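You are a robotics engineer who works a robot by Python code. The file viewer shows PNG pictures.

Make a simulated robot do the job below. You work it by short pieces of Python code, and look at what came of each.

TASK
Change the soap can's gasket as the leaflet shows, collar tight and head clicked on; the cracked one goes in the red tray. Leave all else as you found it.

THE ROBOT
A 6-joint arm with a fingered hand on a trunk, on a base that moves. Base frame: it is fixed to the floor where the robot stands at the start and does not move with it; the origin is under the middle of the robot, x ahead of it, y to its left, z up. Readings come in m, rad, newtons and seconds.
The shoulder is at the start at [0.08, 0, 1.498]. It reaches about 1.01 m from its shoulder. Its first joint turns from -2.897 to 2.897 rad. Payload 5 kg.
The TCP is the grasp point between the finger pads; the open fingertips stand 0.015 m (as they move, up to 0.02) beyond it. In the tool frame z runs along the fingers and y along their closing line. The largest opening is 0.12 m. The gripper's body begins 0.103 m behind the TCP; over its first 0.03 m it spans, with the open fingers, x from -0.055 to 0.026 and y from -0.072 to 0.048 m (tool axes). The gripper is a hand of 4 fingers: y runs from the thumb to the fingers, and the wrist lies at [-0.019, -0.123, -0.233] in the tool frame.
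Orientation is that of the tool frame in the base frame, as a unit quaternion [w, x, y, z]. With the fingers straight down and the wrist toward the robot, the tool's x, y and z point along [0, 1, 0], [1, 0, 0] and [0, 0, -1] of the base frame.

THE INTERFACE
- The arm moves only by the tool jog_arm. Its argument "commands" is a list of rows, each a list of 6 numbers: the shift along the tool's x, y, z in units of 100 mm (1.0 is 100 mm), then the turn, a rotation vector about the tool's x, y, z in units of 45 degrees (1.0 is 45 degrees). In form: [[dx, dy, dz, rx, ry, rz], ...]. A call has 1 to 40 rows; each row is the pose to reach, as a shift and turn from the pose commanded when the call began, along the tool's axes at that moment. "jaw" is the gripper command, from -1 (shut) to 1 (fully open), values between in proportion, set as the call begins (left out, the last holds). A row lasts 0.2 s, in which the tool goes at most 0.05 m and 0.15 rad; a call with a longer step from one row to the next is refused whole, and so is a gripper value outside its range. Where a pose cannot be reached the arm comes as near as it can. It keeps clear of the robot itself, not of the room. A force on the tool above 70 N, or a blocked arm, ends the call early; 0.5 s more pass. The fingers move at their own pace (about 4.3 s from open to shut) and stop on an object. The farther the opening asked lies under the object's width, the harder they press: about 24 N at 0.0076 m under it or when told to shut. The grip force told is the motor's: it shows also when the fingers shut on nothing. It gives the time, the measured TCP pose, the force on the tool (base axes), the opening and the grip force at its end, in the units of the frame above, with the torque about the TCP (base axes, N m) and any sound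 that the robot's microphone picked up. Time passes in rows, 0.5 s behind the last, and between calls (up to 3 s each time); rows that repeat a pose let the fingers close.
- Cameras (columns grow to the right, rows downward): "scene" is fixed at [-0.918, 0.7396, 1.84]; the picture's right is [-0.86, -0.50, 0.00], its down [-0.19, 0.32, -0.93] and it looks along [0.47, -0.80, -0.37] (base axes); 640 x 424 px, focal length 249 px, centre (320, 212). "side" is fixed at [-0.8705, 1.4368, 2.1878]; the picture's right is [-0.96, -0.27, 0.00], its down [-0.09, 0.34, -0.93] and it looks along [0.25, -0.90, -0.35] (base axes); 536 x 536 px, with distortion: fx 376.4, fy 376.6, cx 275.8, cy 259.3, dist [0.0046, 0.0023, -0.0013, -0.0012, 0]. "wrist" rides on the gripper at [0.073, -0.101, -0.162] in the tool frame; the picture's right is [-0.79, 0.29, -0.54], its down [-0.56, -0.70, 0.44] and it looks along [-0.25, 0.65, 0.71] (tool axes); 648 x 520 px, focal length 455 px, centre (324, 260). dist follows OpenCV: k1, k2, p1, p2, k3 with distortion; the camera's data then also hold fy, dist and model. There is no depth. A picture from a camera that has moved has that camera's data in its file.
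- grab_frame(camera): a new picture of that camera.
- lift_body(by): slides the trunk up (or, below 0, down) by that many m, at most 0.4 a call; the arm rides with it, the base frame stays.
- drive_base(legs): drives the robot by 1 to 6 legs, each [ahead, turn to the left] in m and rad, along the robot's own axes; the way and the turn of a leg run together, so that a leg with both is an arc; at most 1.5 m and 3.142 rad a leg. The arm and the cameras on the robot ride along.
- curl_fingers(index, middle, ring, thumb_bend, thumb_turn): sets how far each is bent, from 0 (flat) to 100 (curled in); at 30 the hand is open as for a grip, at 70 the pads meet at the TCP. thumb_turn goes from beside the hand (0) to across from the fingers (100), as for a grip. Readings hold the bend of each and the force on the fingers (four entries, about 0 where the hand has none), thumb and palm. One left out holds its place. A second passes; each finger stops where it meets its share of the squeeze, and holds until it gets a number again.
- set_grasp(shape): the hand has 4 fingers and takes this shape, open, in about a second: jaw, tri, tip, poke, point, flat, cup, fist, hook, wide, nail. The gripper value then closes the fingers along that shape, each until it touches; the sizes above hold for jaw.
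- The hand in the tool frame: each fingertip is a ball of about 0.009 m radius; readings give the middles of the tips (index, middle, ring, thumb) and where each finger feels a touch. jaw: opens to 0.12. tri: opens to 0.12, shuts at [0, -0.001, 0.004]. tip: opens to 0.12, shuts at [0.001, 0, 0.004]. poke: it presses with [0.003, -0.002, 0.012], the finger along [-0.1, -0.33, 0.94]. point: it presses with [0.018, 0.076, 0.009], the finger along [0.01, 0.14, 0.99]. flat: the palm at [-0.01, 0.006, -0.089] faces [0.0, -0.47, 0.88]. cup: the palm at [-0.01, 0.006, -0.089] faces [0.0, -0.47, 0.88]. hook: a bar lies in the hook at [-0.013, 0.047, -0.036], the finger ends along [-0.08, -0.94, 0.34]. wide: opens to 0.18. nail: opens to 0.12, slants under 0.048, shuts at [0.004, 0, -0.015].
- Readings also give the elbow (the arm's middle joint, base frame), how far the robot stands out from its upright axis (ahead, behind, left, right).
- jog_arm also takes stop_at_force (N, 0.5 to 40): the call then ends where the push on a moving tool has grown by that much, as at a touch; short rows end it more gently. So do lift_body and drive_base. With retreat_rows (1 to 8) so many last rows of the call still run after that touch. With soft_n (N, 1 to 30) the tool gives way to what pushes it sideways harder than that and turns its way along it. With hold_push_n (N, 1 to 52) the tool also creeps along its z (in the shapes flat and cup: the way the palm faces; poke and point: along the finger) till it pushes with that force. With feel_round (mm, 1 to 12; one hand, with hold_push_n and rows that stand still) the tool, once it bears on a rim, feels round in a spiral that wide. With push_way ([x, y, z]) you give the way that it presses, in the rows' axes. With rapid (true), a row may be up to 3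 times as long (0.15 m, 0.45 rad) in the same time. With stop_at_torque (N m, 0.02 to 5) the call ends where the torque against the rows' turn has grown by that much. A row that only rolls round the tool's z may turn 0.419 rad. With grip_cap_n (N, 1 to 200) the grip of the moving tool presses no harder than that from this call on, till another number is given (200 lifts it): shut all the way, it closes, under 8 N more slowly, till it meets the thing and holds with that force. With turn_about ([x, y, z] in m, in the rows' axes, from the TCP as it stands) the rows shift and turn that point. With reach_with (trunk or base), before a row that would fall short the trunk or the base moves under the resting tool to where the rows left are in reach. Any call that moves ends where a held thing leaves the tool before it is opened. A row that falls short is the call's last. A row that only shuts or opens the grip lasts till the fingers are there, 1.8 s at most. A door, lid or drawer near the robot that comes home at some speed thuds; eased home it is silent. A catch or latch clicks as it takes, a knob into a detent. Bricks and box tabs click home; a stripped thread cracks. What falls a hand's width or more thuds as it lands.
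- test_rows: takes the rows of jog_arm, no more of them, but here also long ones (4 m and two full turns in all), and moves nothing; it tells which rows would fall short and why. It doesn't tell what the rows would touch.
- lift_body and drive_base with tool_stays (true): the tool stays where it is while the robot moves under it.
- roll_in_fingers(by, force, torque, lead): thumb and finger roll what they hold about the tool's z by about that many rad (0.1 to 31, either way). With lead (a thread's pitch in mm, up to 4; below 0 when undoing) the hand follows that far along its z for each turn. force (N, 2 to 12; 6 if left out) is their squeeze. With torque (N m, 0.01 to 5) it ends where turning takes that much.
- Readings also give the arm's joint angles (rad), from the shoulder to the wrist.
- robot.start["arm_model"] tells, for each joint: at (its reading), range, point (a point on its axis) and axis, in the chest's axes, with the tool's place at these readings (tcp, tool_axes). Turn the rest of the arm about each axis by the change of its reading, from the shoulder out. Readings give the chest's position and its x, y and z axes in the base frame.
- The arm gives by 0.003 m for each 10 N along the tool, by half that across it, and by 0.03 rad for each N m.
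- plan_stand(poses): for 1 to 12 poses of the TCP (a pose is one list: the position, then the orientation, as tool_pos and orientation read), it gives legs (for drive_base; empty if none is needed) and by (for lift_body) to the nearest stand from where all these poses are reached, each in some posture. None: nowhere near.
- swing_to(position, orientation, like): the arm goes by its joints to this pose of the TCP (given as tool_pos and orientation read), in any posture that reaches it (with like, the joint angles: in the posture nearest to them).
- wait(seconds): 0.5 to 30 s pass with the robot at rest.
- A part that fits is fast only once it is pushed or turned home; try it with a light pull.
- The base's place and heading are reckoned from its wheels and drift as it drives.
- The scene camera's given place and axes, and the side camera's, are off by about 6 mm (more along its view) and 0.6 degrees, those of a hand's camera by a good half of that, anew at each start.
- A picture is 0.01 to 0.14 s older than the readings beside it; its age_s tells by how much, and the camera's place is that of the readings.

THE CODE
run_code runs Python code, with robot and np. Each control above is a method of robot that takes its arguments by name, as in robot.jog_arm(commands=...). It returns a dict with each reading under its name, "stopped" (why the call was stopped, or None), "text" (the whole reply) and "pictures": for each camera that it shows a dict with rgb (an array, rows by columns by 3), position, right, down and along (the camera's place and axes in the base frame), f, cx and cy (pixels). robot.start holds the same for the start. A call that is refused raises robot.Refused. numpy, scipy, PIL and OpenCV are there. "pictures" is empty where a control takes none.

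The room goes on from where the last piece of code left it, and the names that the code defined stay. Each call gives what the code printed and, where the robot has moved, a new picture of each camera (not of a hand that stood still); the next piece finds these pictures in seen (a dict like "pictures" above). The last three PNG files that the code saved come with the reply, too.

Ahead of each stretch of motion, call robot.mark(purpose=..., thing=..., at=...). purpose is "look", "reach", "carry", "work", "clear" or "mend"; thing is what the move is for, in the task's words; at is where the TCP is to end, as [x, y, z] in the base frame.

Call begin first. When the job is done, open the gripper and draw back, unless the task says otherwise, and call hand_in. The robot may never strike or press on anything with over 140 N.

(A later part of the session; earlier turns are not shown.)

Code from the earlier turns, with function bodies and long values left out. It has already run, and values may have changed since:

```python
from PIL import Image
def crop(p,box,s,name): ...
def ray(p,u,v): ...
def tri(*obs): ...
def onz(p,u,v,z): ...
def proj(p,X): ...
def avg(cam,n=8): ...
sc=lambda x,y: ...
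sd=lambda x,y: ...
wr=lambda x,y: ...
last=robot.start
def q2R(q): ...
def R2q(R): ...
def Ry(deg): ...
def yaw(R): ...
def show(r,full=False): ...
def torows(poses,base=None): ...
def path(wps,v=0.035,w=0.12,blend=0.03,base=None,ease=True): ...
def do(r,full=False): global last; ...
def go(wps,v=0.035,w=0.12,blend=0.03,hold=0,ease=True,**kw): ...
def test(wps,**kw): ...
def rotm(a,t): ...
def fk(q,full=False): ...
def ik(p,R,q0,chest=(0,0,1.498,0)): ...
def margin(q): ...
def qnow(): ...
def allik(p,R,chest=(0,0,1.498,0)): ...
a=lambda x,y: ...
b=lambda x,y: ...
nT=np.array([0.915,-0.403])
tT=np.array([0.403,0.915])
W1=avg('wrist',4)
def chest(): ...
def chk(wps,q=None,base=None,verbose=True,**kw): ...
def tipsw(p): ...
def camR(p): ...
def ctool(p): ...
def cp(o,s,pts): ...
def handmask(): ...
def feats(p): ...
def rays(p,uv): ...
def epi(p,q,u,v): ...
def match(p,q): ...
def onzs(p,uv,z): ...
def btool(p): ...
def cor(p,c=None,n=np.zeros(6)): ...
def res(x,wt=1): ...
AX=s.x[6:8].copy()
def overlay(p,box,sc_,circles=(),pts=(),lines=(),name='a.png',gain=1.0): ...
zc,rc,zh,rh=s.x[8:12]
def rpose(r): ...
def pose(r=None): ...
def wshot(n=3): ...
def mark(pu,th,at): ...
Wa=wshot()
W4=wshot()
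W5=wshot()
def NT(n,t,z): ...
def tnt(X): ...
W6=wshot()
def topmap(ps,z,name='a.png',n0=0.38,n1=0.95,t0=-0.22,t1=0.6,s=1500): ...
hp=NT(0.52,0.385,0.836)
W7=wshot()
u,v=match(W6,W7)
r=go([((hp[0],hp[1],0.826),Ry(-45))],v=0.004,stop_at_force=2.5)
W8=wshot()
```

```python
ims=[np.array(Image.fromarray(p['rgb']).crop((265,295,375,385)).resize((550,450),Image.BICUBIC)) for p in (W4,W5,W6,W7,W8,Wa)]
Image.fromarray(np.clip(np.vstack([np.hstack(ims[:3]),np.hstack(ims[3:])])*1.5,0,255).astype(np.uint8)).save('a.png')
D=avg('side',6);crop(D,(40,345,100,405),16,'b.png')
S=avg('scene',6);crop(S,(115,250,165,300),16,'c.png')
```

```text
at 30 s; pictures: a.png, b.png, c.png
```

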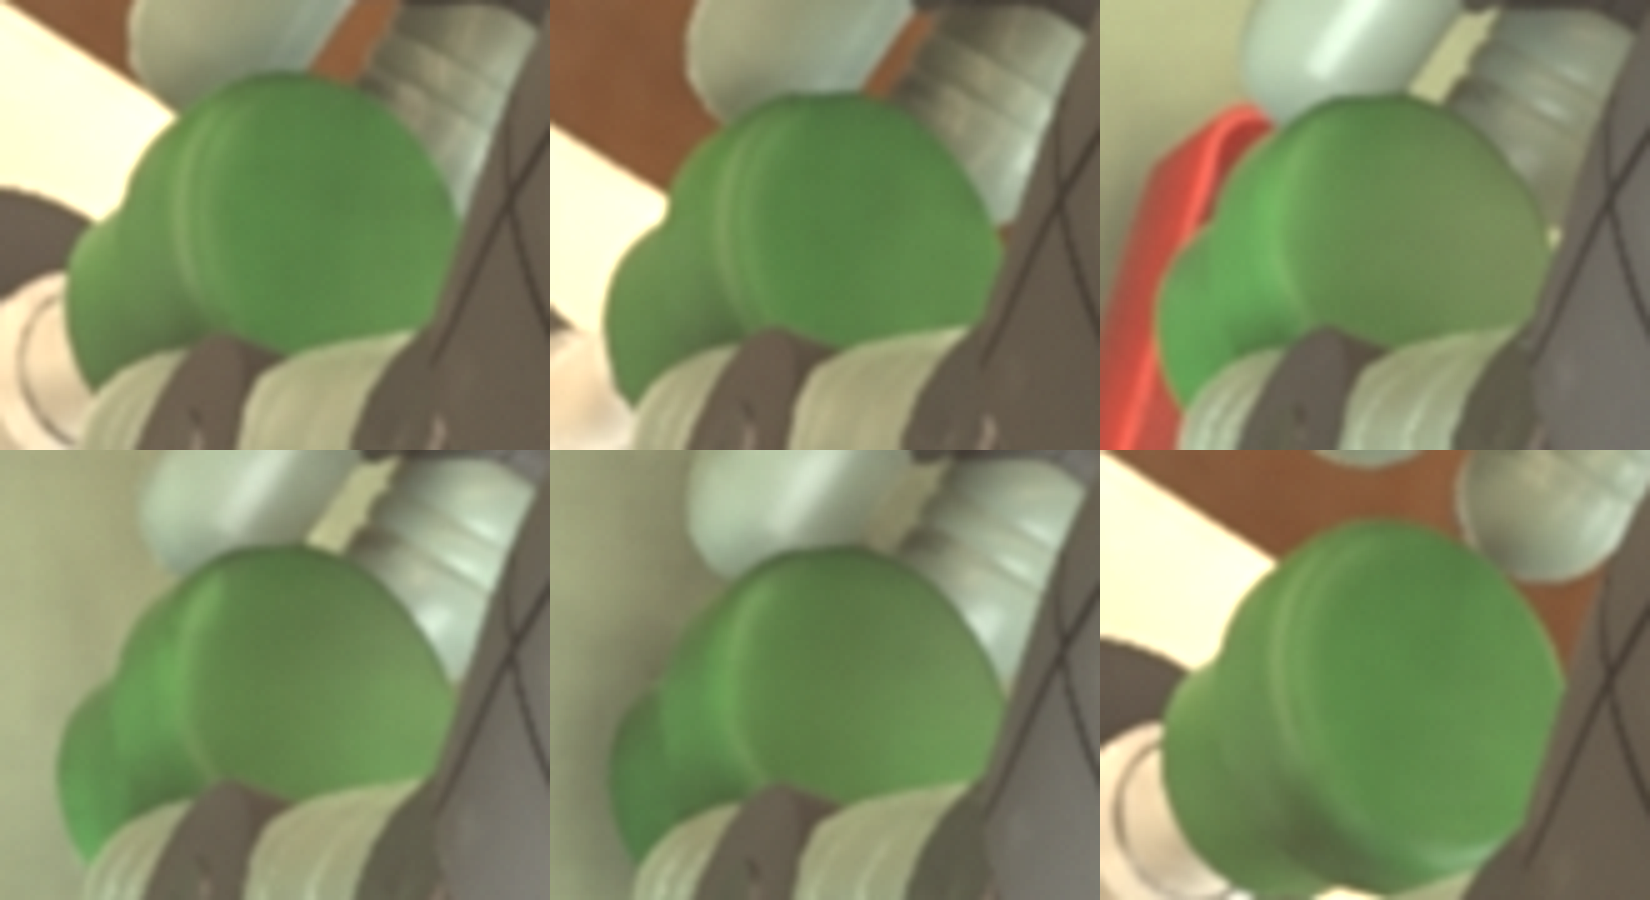

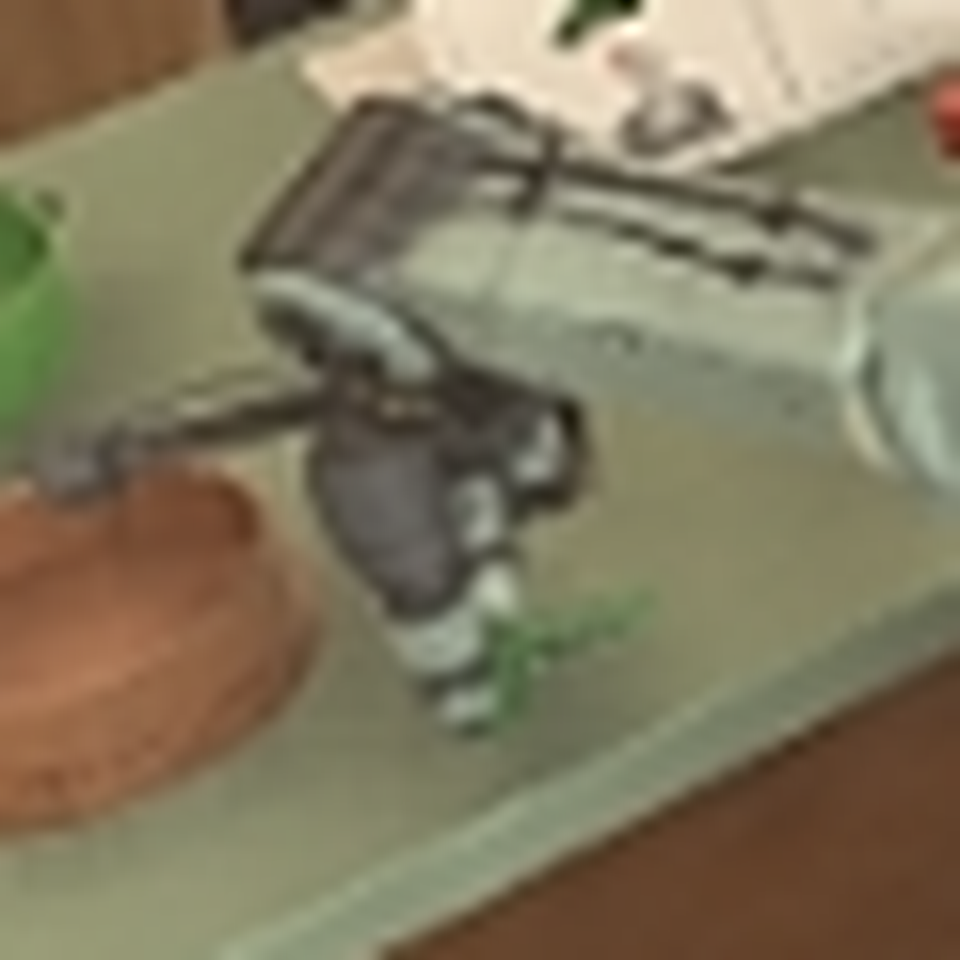

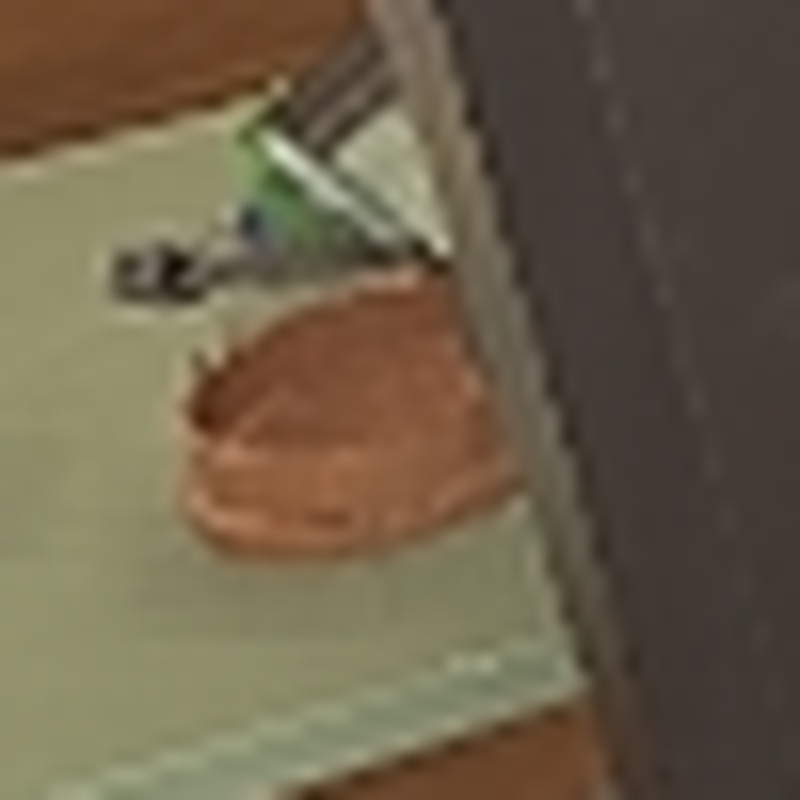

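```python
p,R=pose()
r=go([(p-[0,0,0.014],R)],v=0.002,ease=False,stop_at_force=5)
```

```text
t 30.8 stop stopped in row 3: the force on the tool changed by as much as was asked; the commanded pose now lies on the row's line, as far along as the tool got pos [0.6321 0.1431 0.8464] yaw -45.1 z [-0.0004  0.0063 -1.    ] F [0.0, -0.2, 1.1] M [0.01, 0.02, -0.01] open 0.0221 gf 24.4 ff [9.7, 13.2, 0.0, 0.1, 21.8, 0.0]
    {'touch': [[0.007, 0.0124, 0.0055], [-0.011, 0.0135, 0.0051], None, [-0.0005, -0.017, 0.0047]], "joints allow a turn about the tool's z of": [2.094, -2.967], 'stopped in row 3': "the force on the tool changed by as much as was asked; the commanded pose now lies on the row's line, as far along as the tool got"}
at 31 s; pictures: scene, wrist, side
```

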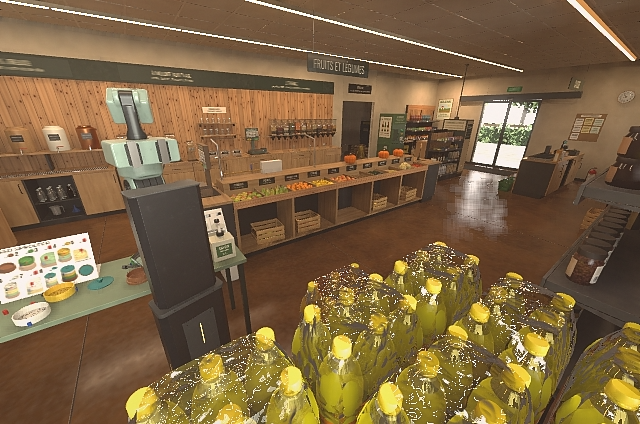

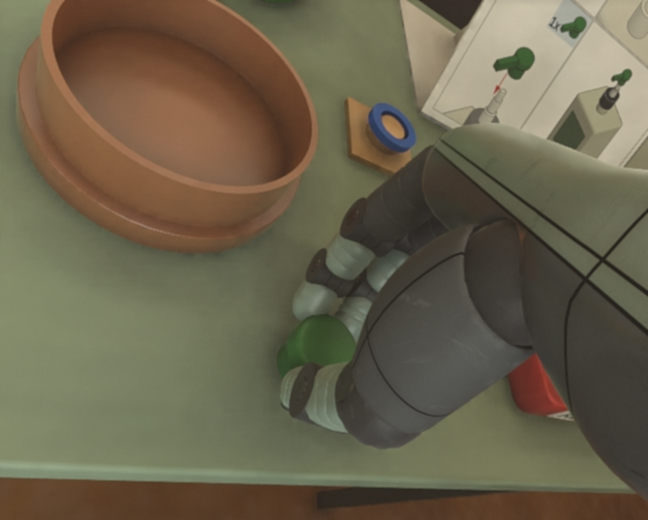

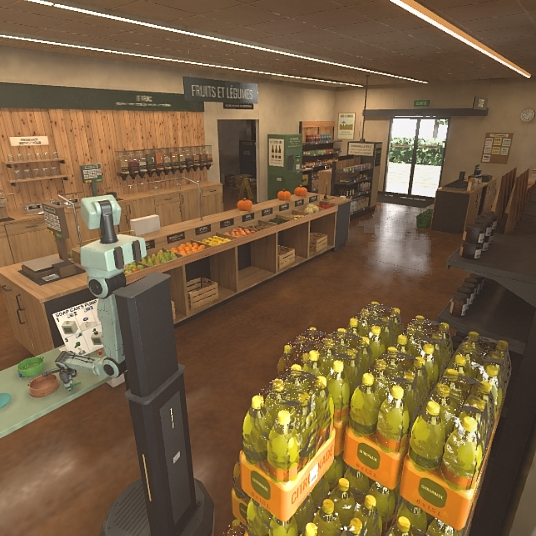

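```python
def jw(op): return float(np.clip(op/0.06-1,-1,1))
def still(n=1,**kw): return do(robot.jog_arm(commands=[[0]*6]*n,**kw))
def show(r,full=False):
    if full: print(r['text']);return
    p,R=pose(r)
    print('t',r['time'],'stop',(r['stopped'] or '')[:110],'\n  pos',p,'yaw %.1f'%yaw(R),'z',R.as_matrix()[:,2],'F',r['ft_force'],'M',r['moment'],'open',r['opening'],'gf',r['finger_force'],'ff',r['finger forces'])
    known=set(robot.start.keys())
    ex={k:v for k,v in r.items() if k not in known and not k.startswith('stopped') and not k.startswith('joints allow')}
    if ex: print('  ',ex)
headplace=pose()
mark('clear','head',headplace[0]+[0,0,0.06])
still(jaw=jw(0.046))
W9=wshot()
p,R=pose()
go([(p+[0,0,0.06],R)],v=0.025)
W10=wshot()
crop(W9,(220,260,420,460),4,'a.png');crop(W10,(180,280,380,480),4,'b.png')
```

```text
t 32.2 stop  
  pos [0.6309 0.1439 0.8459] yaw -45.1 z [-0.0004  0.0063 -1.    ] F [0.5, 0.3, -0.7] M [0.03, -0.02, 0.0] open 0.0473 gf 0.0 ff [0.0, 0.1, 0.1, 0.0, 0.0, 0.1]
   {'mean force': [-0.17, -0.16, 0.61]}
t 33.6 stop  
  pos [0.6307 0.1441 0.9067] yaw -45.1 z [-0.0004  0.0063 -1.    ] F [0.3, -0.3, -0.2] M [0.01, -0.01, -0.01] open 0.0474 gf 0.0 ff [0.0, 0.0, 0.1, 0.1, 0.0, 0.1]
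at 34 s; pictures: scene, wrist, side, a.png, b.png
```

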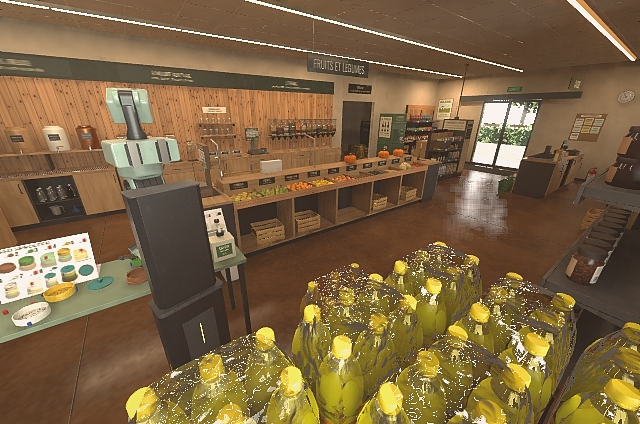

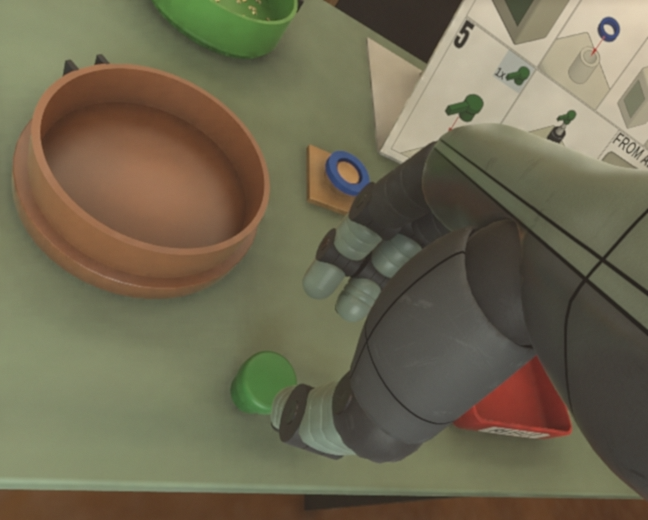

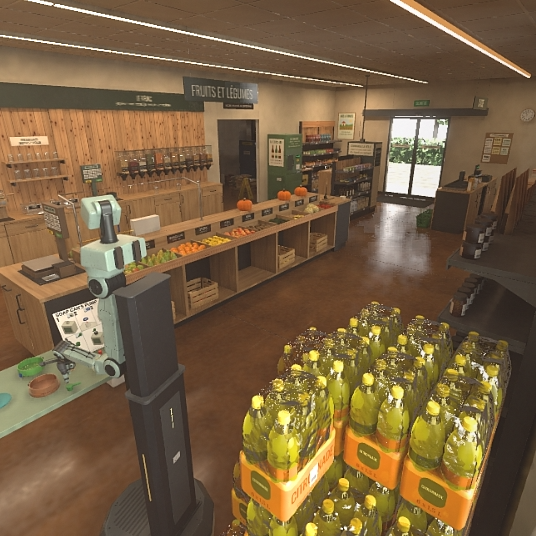

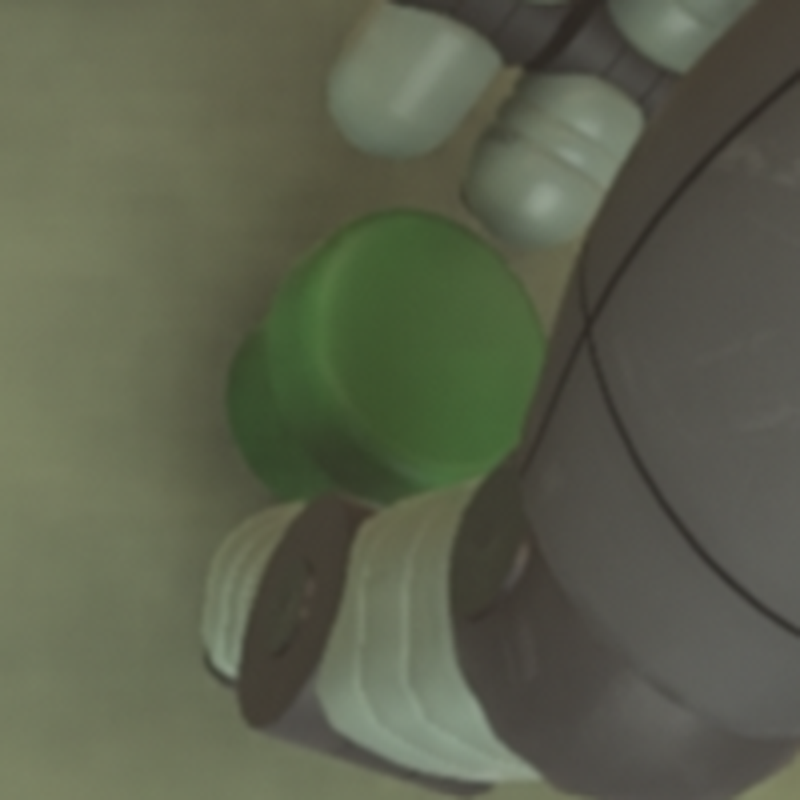

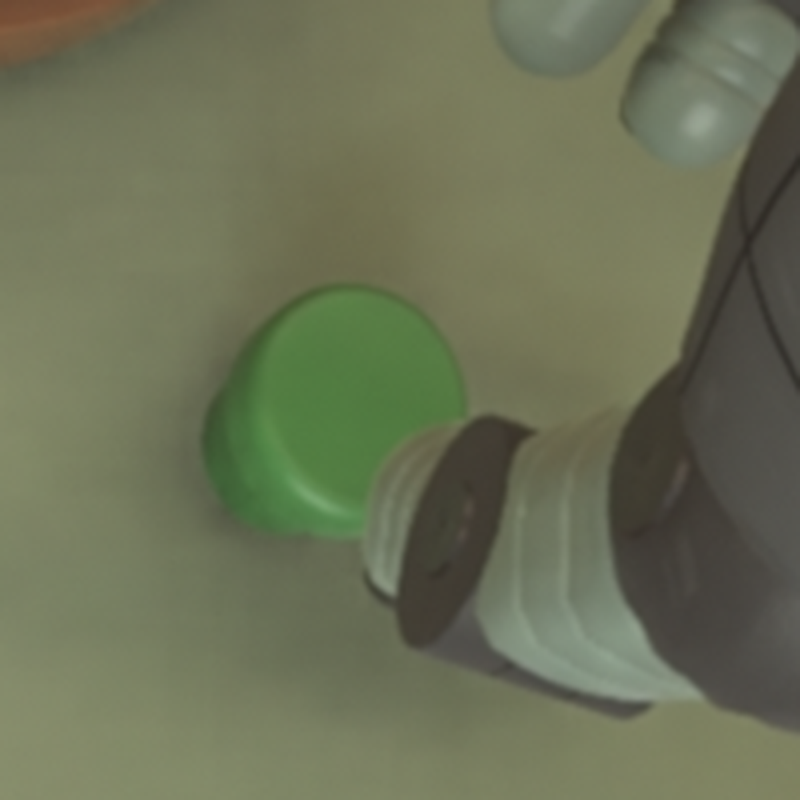

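```python
q=qnow();q,_=ik((*AX,1.021),Ry(-57),q,chest())
for sgn in (-1,1):
    qq=q.copy()
    for y in range(0,111,10):
        qq,e=ik((*AX,1.021),Ry(-57+sgn*y),qq,chest())
        if y>=60: print(-57+sgn*y,round(e,4),np.round(qq,2),round(margin(qq).min(),2))
A=np.array([0.5268,-0.2923])
wps=[((0.58,0.0,1.06),Ry(-65)),((0.535,-0.22,1.135),Ry(-105)),((*A,1.125),Ry(-125))]
m,_=chk(wps)
if m>0.1:
    mark('reach','collar',(*A,1.021))
    go(wps,jaw=jw(0.075),blend=0.05)
    W11=wshot()
    cs=[(*AX,zc,rc),(*AX,zc-0.027,rc),(*AX,zc,0.011),(*AX,1.048,0.011),(*AX,1.066,0.008),(*AX,1.082,0.006)]
    overlay(W11,(170,300,340,460),6,cs,name='a.png',gain=1.1)
```

```text
-117 0.0 [ 0.68  0.53  1.23 -0.6  -1.51  1.16] 0.49
-127 0.0 [ 0.66  0.59  1.13 -0.63 -1.59  1.34] 0.42
-137 0.0 [ 0.65  0.66  1.01 -0.65 -1.65  1.52] 0.35
-147 0.0 [ 0.65  0.74  0.86 -0.64 -1.7   1.7 ] 0.3
-157 0.0 [ 0.65  0.84  0.67 -0.61 -1.73  1.9 ] 0.28
-167 0.0 [ 0.66  1.02  0.3  -0.55 -1.66  2.14] 0.27
3 0.0 [ 1.03  0.65  1.02  0.61 -1.46 -1.25] 0.55
13 0.0 [ 1.03  0.73  0.88  0.64 -1.51 -1.43] 0.5
23 0.0 [ 1.03  0.82  0.7   0.65 -1.54 -1.62] 0.46
33 0.0 [ 1.02  0.98  0.39  0.63 -1.52 -1.84] 0.35
43 0.02 [ 1.01  0.99  0.39  0.59 -1.62 -1.97] 0.35
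53 0.0371 [ 0.99  1.    0.39  0.54 -1.71 -2.1 ] 0.3
rows 18 min margin 0.22 q end [ 0.6617  0.6314  1.3674 -0.6469 -1.7897  1.1466]
t 37.6 stop  
  pos [ 0.5271 -0.2931  1.1268] yaw -125.2 z [ 0. -0. -1.] F [-0.3, -0.3, -0.3] M [-0.01, -0.01, -0.01] open 0.0728 gf 0.0 ff [0.1, 0.0, 0.1, 0.0, 0.0, 0.0]
at 38 s; pictures: scene, wrist, side, a.png
```

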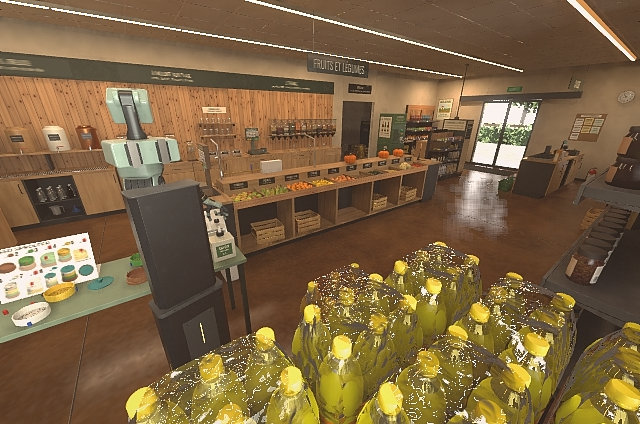

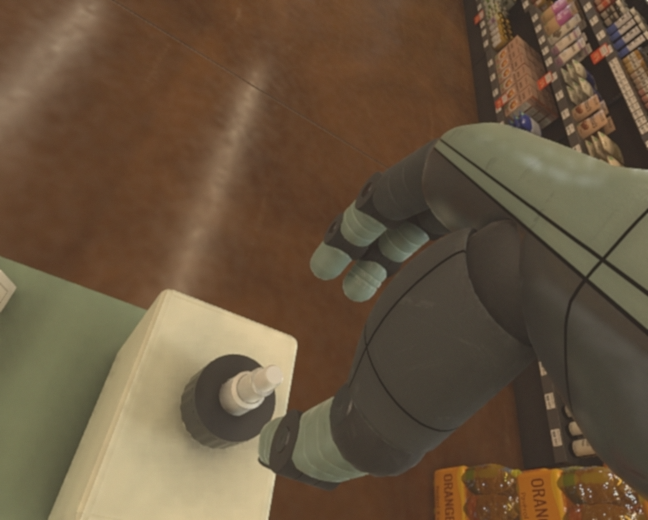

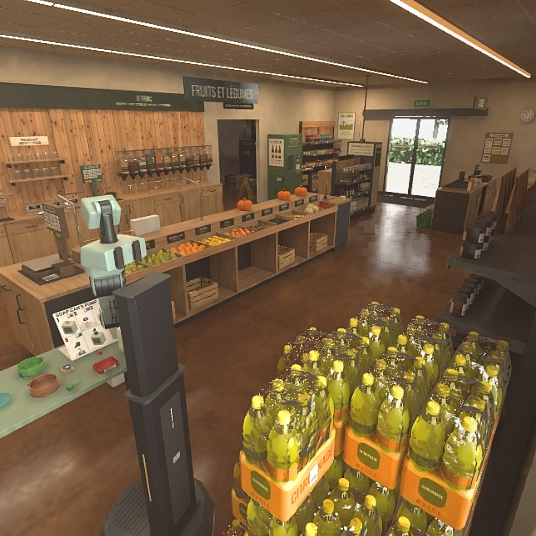

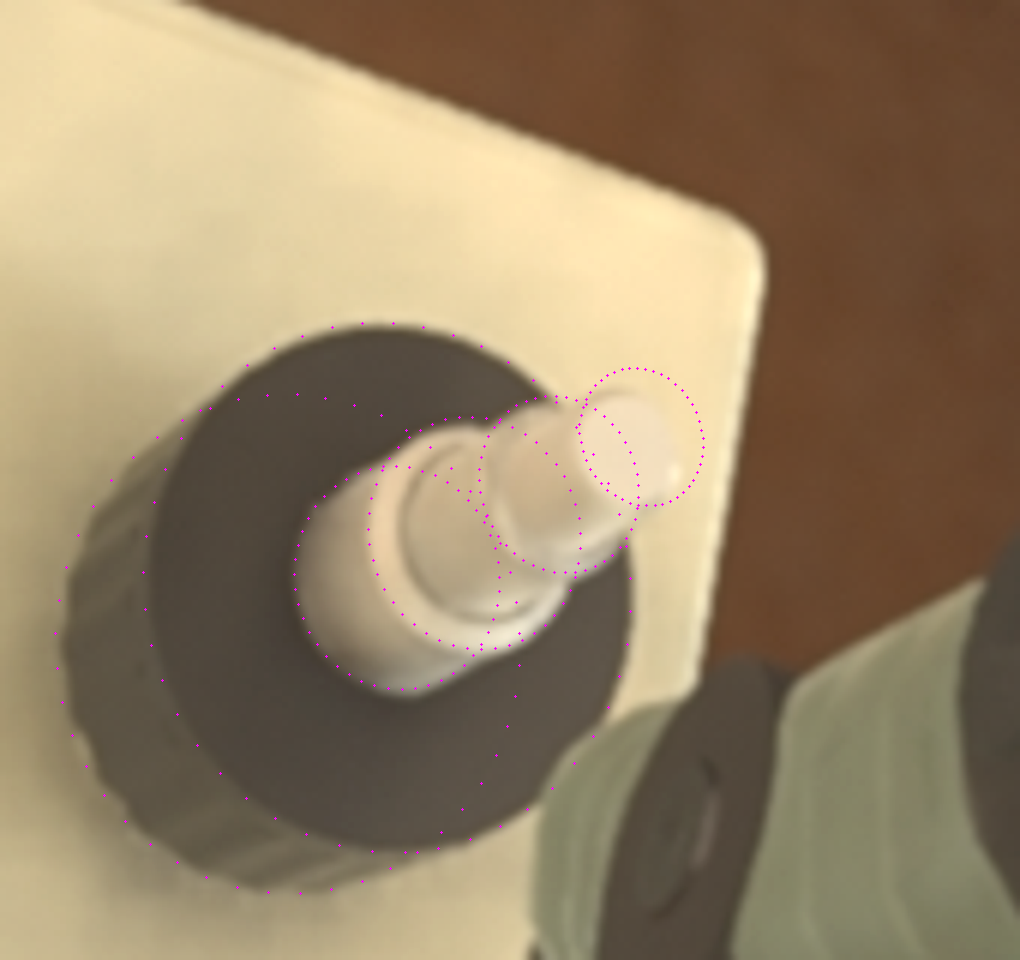

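```python
go([((*A,1.021),Ry(-147))],v=0.02)
W12=wshot()
if not last['stopped']:
    still(2,jaw=-1)
    print(last['fingertips'])
    W13=wshot()
    overlay(W13,(220,250,420,450),5,cs,name='a.png',gain=1.1)
```

```text
t 39.7 stop  
  pos [ 0.5266 -0.2917  1.0216] yaw -146.7 z [-0.0046 -0.0043 -1.    ] F [-0.4, 0.2, 0.6] M [0.0, 0.0, 0.0] open 0.0728 gf 0.1 ff [0.0, 0.0, 0.0, 0.0, 0.0, 0.0]
t 41.8 stop  
  pos [ 0.5259 -0.2922  1.0208] yaw -146.6 z [-0.0073 -0.0051 -1.    ] F [-0.9, -0.7, -0.3] M [-0.03, 0.02, -0.03] open 0.043 gf 24.6 ff [11.4, 11.3, 0.0, 0.0, 21.2, 0.0]
   {'mean force': [-0.31, -0.48, 0.08], 'touch': [[0.0091, 0.0257, 0.0053], [-0.0087, 0.0254, 0.0049], None, [0.0002, -0.0265, 0.004]]}
[[0.0106, 0.0298, 0.0046], [-0.0112, 0.031, 0.0044], [-0.0335, -0.0072, -0.0743], [-0.0005, -0.0332, 0.0033]]
at 42 s; pictures: scene, wrist, side, a.png
```

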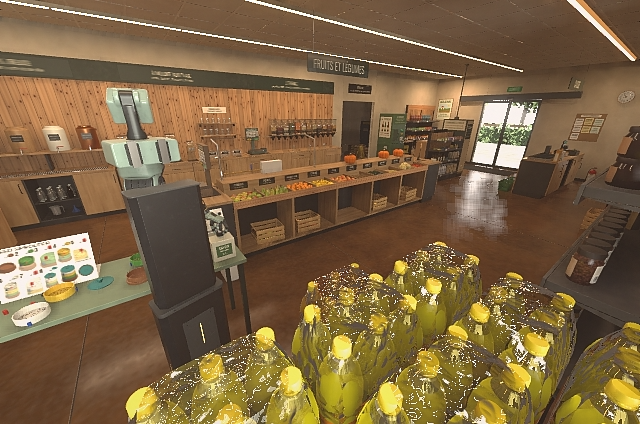

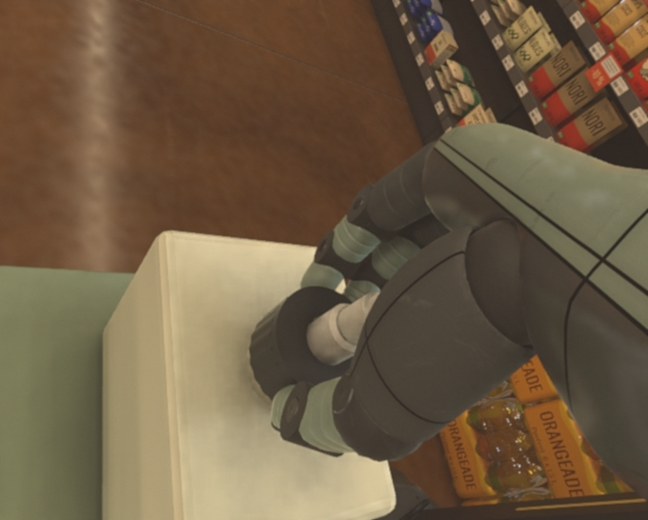

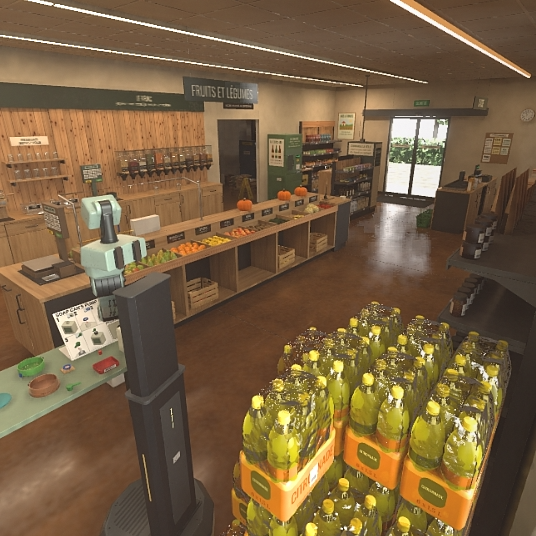

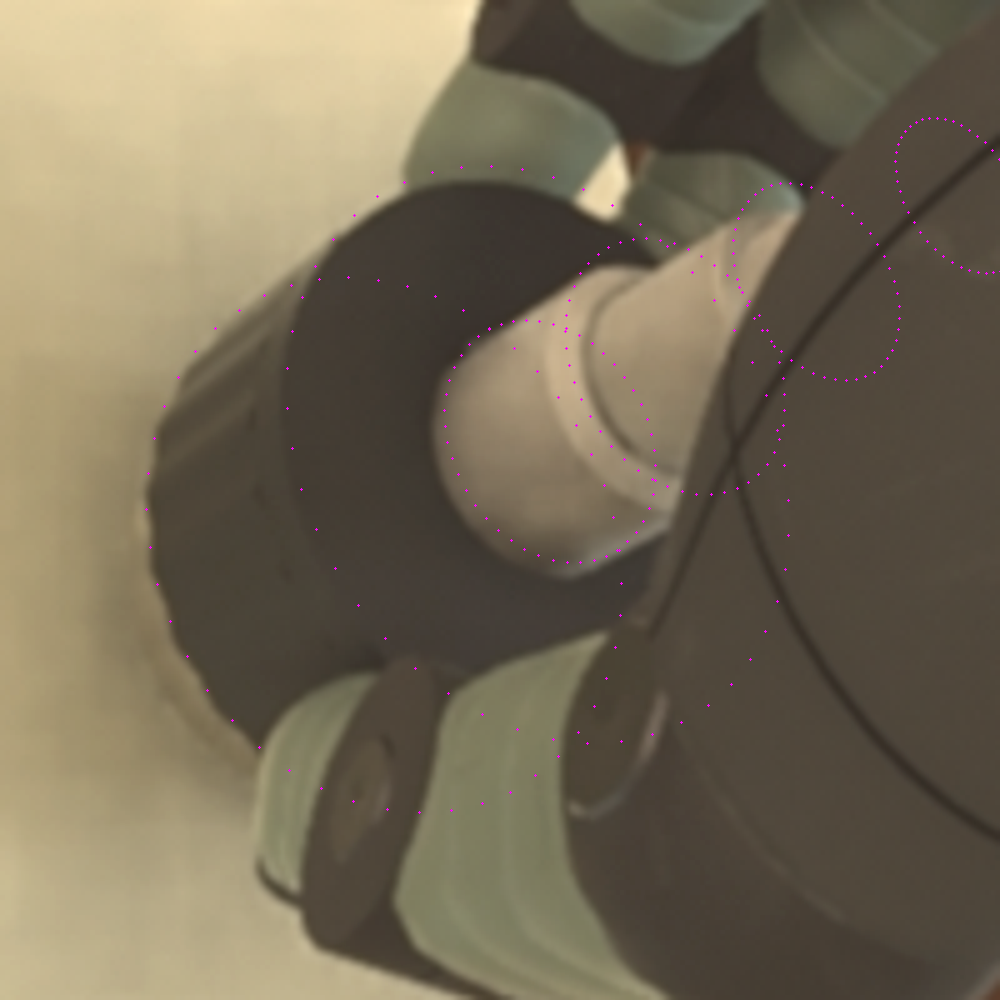

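```python
def turn(deg,step=0.15,lead=0.003,**kw):
    # deg>0: counter-clockwise seen from above (undo)
    a=np.radians(deg);n=max(int(np.ceil(abs(a)/step)),1)
    rows=[[0,0,float(-lead*a*(i+1)/n/(2*np.pi)/0.1),0,0,float(-a*(i+1)/n/(np.pi/4))] for i in range(n)]
    return do(robot.jog_arm(commands=rows,**kw))
cn,ct_=AX@nT,AX@tT
box=[NT(cn+a*0.055,ct_+b*0.075,0.985) for a,b in [(1,1),(1,-1),(-1,-1),(-1,1)]]
boxl=[(box[i],box[(i+1)%4]) for i in range(4)]
mark('work','collar',(*A,1.022))
turn(25,step=0.05,stop_at_torque=1.0)
W14=wshot()
overlay(W13,(0,150,450,520),2.4,cs,lines=boxl,name='a.png');overlay(W14,(0,150,450,520),2.4,cs,lines=boxl,name='b.png')
```

```text
t 43.9 stop  
  pos [ 0.5262 -0.2917  1.0209] yaw -122.0 z [-0.0074 -0.0041 -1.    ] F [-0.3, -0.6, 0.2] M [-0.03, 0.08, -0.05] open 0.0427 gf 23.5 ff [11.7, 12.1, 0.0, 0.0, 23.5, 0.1]
   {'touch': [[0.0088, 0.0248, 0.005], [-0.0097, 0.0254, 0.0053], None, [0.0001, -0.0261, 0.0032]]}
at 44 s; pictures: scene, wrist, side, a.png, b.png
```

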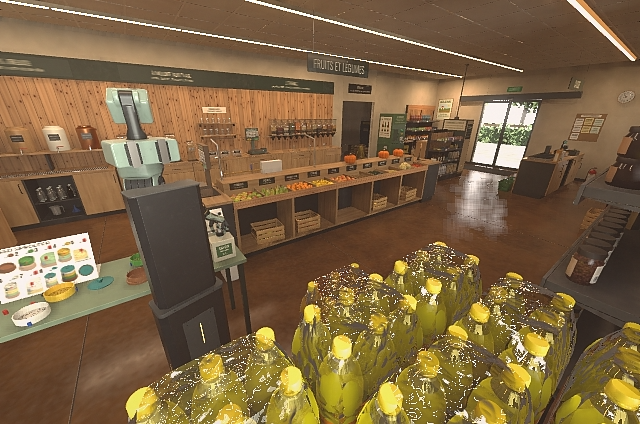

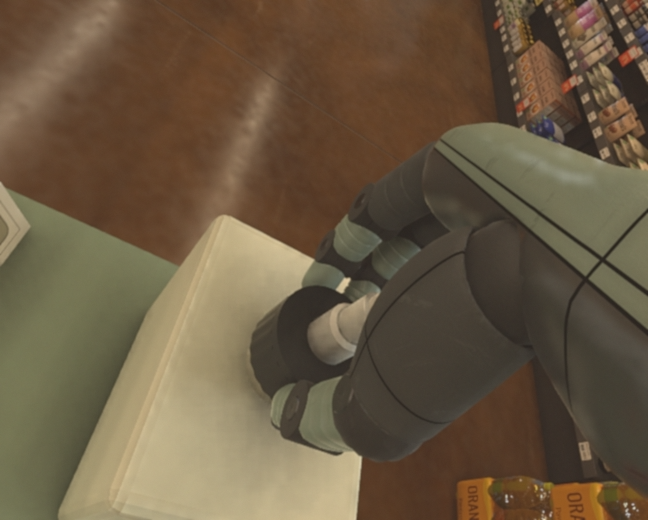

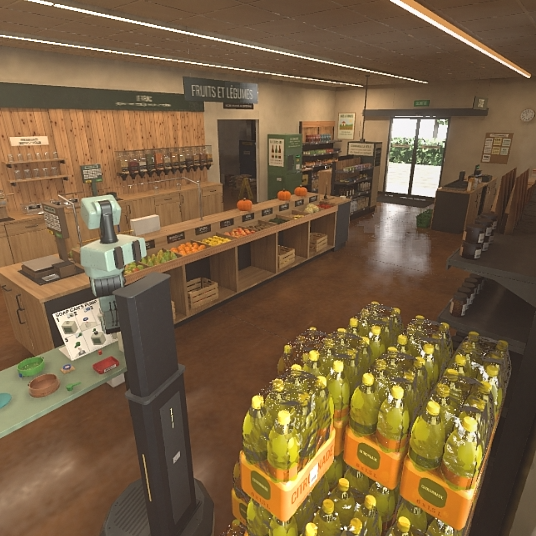

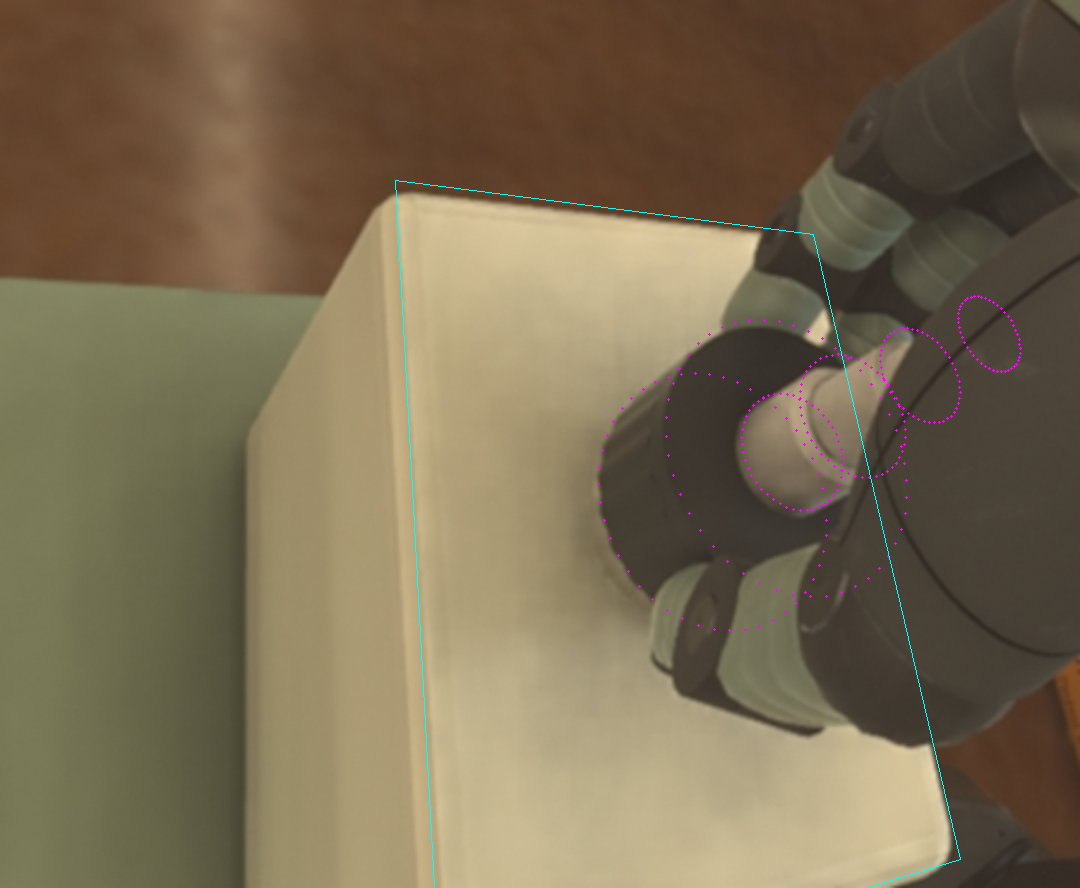

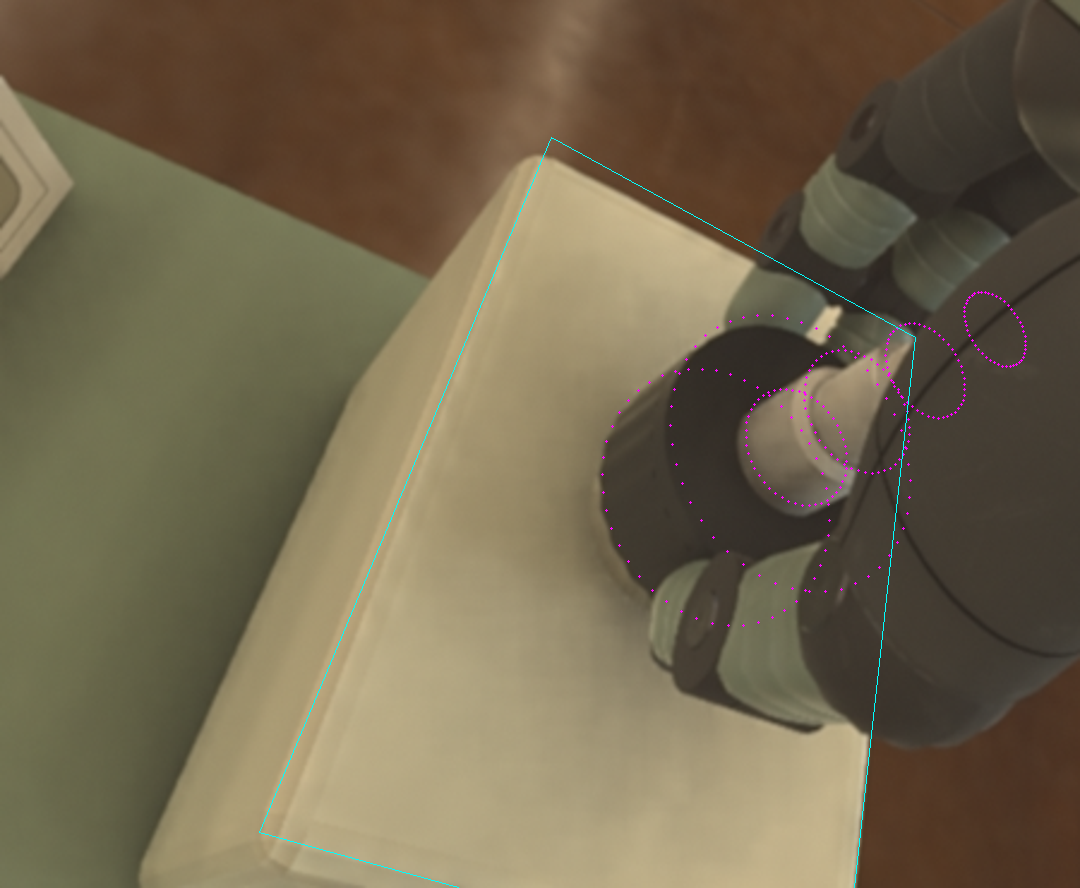

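```python
turn(142,step=0.2,lead=0.004,stop_at_torque=0.8)
W15=wshot()
overlay(W15,(0,150,450,520),2.4,cs,lines=boxl,name='a.png')
```

```text
t 46.9 stop  
  pos [ 0.5254 -0.2924  1.0238] yaw 20.5 z [ 0.0076 -0.0101 -0.9999] F [-3.3, 0.5, -0.4] M [0.02, -0.02, -0.07] open 0.0429 gf 23.6 ff [10.8, 11.3, 0.1, 0.0, 24.9, 0.0]
   {'touch': [[0.0089, 0.0236, 0.0039], [-0.0097, 0.0236, 0.0052], None, [0.0011, -0.0274, 0.0033]]}
at 47 s; pictures: scene, wrist, side, a.png
```

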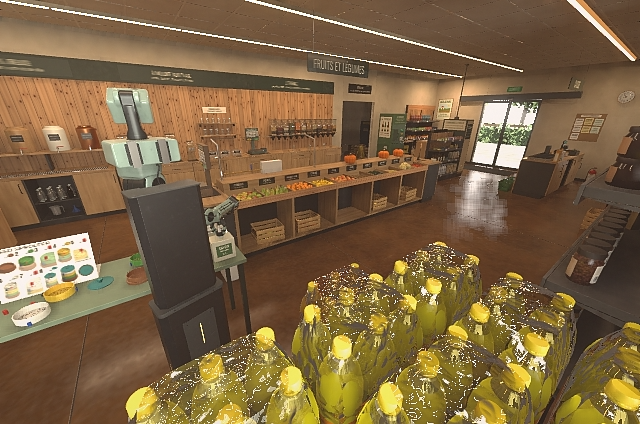

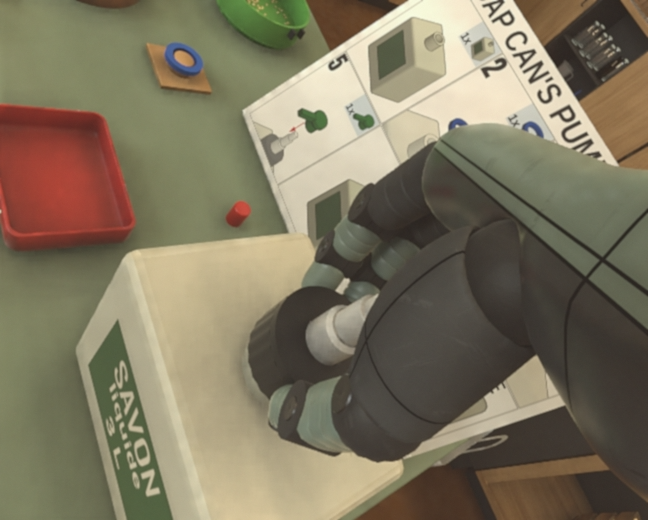

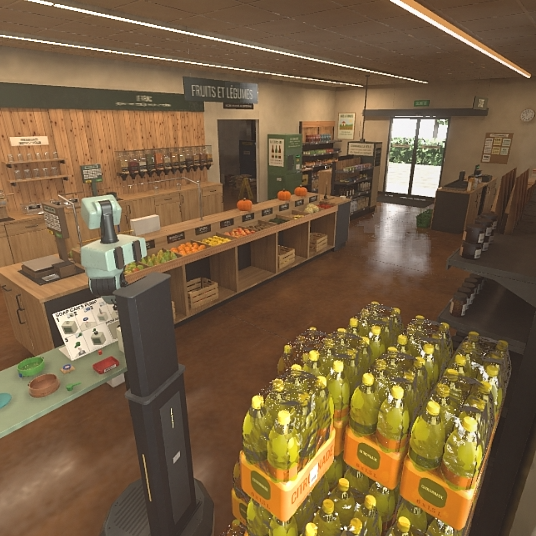

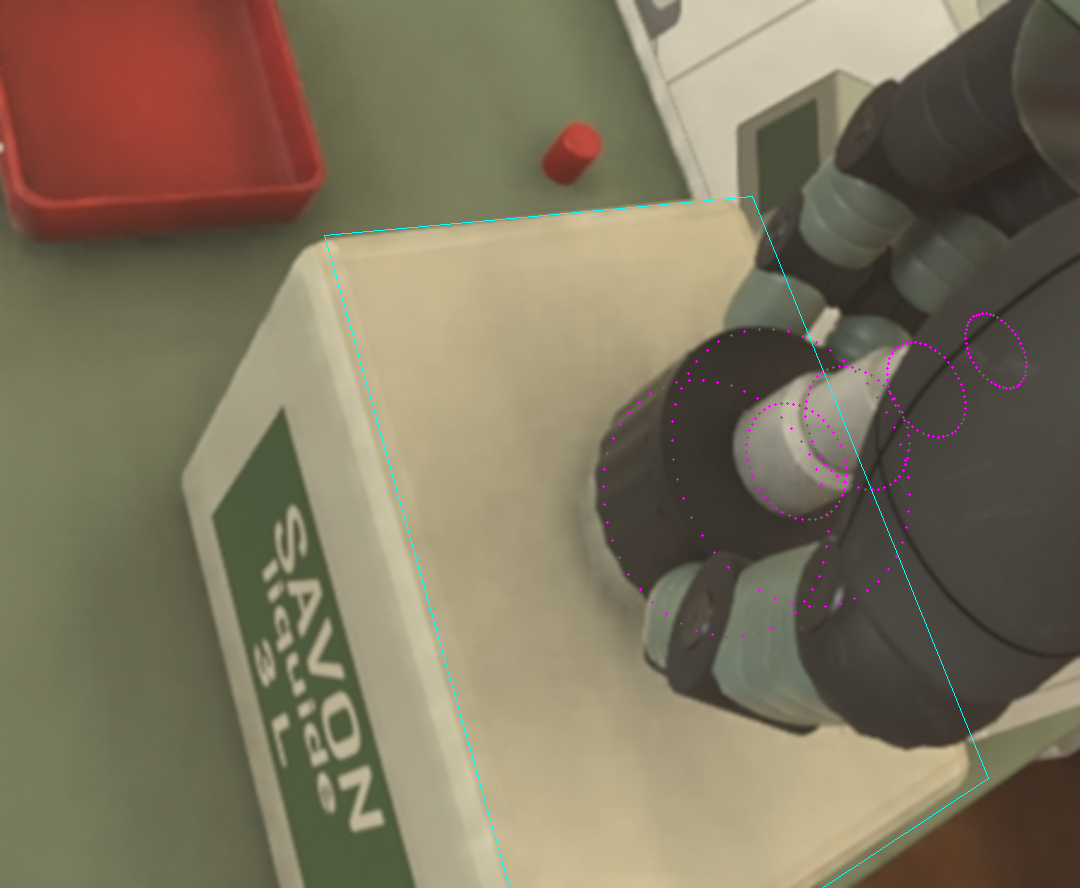

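```python
def pulltest(d=0.006,f=4):
    n=int(round(d/0.002));return do(robot.jog_arm(commands=[[0,0,-0.02*(i+1),0,0,0] for i in range(n)],stop_at_force=f))
def rewind(deg,op=0.062):
    still(jaw=jw(op));turn(deg,step=0.33,lead=0);still(jaw=-1)
undone=167
r=pulltest()
if r['stopped']:
    rewind(-167);print(last['fingertips'])
    W16=wshot()
    turn(167,step=0.25,lead=0.004,stop_at_torque=0.8);undone+=167
    W17=wshot()
    r=pulltest()
```

```text
t 48.0 stop stopped in row 3: the force on the tool changed by as much as was asked; the commanded pose now lies on the ro 
  pos [ 0.5252 -0.292   1.0238] yaw 20.4 z [ 0.0115 -0.008  -0.9999] F [-4.2, 2.6, 0.7] M [-0.01, 0.01, -0.02] open 0.0423 gf 23.7 ff [10.6, 11.7, 0.1, 0.0, 24.9, 0.1]
   {'touch': [[0.0091, 0.0237, 0.0041], [-0.0089, 0.0257, 0.0052], None, [0.0001, -0.0272, 0.0031]]}
t 50.1 stop  
  pos [ 0.5246 -0.2915  1.0222] yaw 20.5 z [ 0.0148 -0.0103 -0.9998] F [0.6, -0.4, -0.6] M [-0.02, -0.03, -0.01] open 0.0623 gf 0.1 ff [0.0, 0.0, 0.0, 0.0, 0.0, 0.0]
   {'mean force': [-0.27, 0.72, 0.21]}
t 52.9 stop  
  pos [ 0.5269 -0.2914  1.0232] yaw -147.0 z [-0.0013 -0.0107 -0.9999] F [-0.4, 0.0, -0.9] M [-0.03, 0.03, -0.01] open 0.0622 gf 0.0 ff [0.1, 0.0, 0.0, 0.1, 0.0, 0.1]
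t 54.4 stop  
  pos [ 0.5261 -0.2907  1.0235] yaw -146.9 z [-0.0021 -0.008  -1.    ] F [-1.9, 0.7, 0.4] M [-0.02, 0.05, -0.03] open 0.0435 gf 24.0 ff [11.7, 10.7, 0.0, 0.0, 21.5, 0.1]
   {'mean force': [-0.37, 0.03, 0.07], 'touch': [[0.0112, 0.0257, 0.0052], [-0.0098, 0.025, 0.0055], None, [0.0013, -0.0259, 0.0021]]}
[[0.0117, 0.0323, 0.0054], [-0.011, 0.032, 0.0053], [-0.0328, -0.0092, -0.0723], [0.0003, -0.0331, 0.0027]]
t 57.3 stop  
  pos [ 0.5252 -0.2917  1.0261] yaw 20.5 z [ 0.0071 -0.0073 -0.9999] F [-2.8, -3.3, -0.9] M [0.0, 0.09, -0.01] open 0.0432 gf 23.9 ff [10.9, 9.9, 0.1, 0.0, 23.7, 0.0]
   {'touch': [[0.009, 0.0247, 0.005], [-0.0102, 0.0238, 0.0032], None, [0.0024, -0.0262, 0.0033]]}
t 58.4 stop stopped in row 3: the force on the tool changed by as much as was asked; the commanded pose now lies on the ro 
  pos [ 0.5253 -0.2916  1.0261] yaw 20.4 z [ 0.0043 -0.0079 -1.    ] F [-2.0, -2.8, -2.4] M [-0.03, 0.09, 0.0] open 0.0431 gf 24.0 ff [11.4, 9.4, 0.0, 0.0, 23.8, 0.0]
   {'touch': [[0.0099, 0.0252, 0.0048], [-0.0102, 0.0242, 0.0036], None, [0.002, -0.0273, 0.0029]]}
at 58 s; pictures: scene, wrist, side
```

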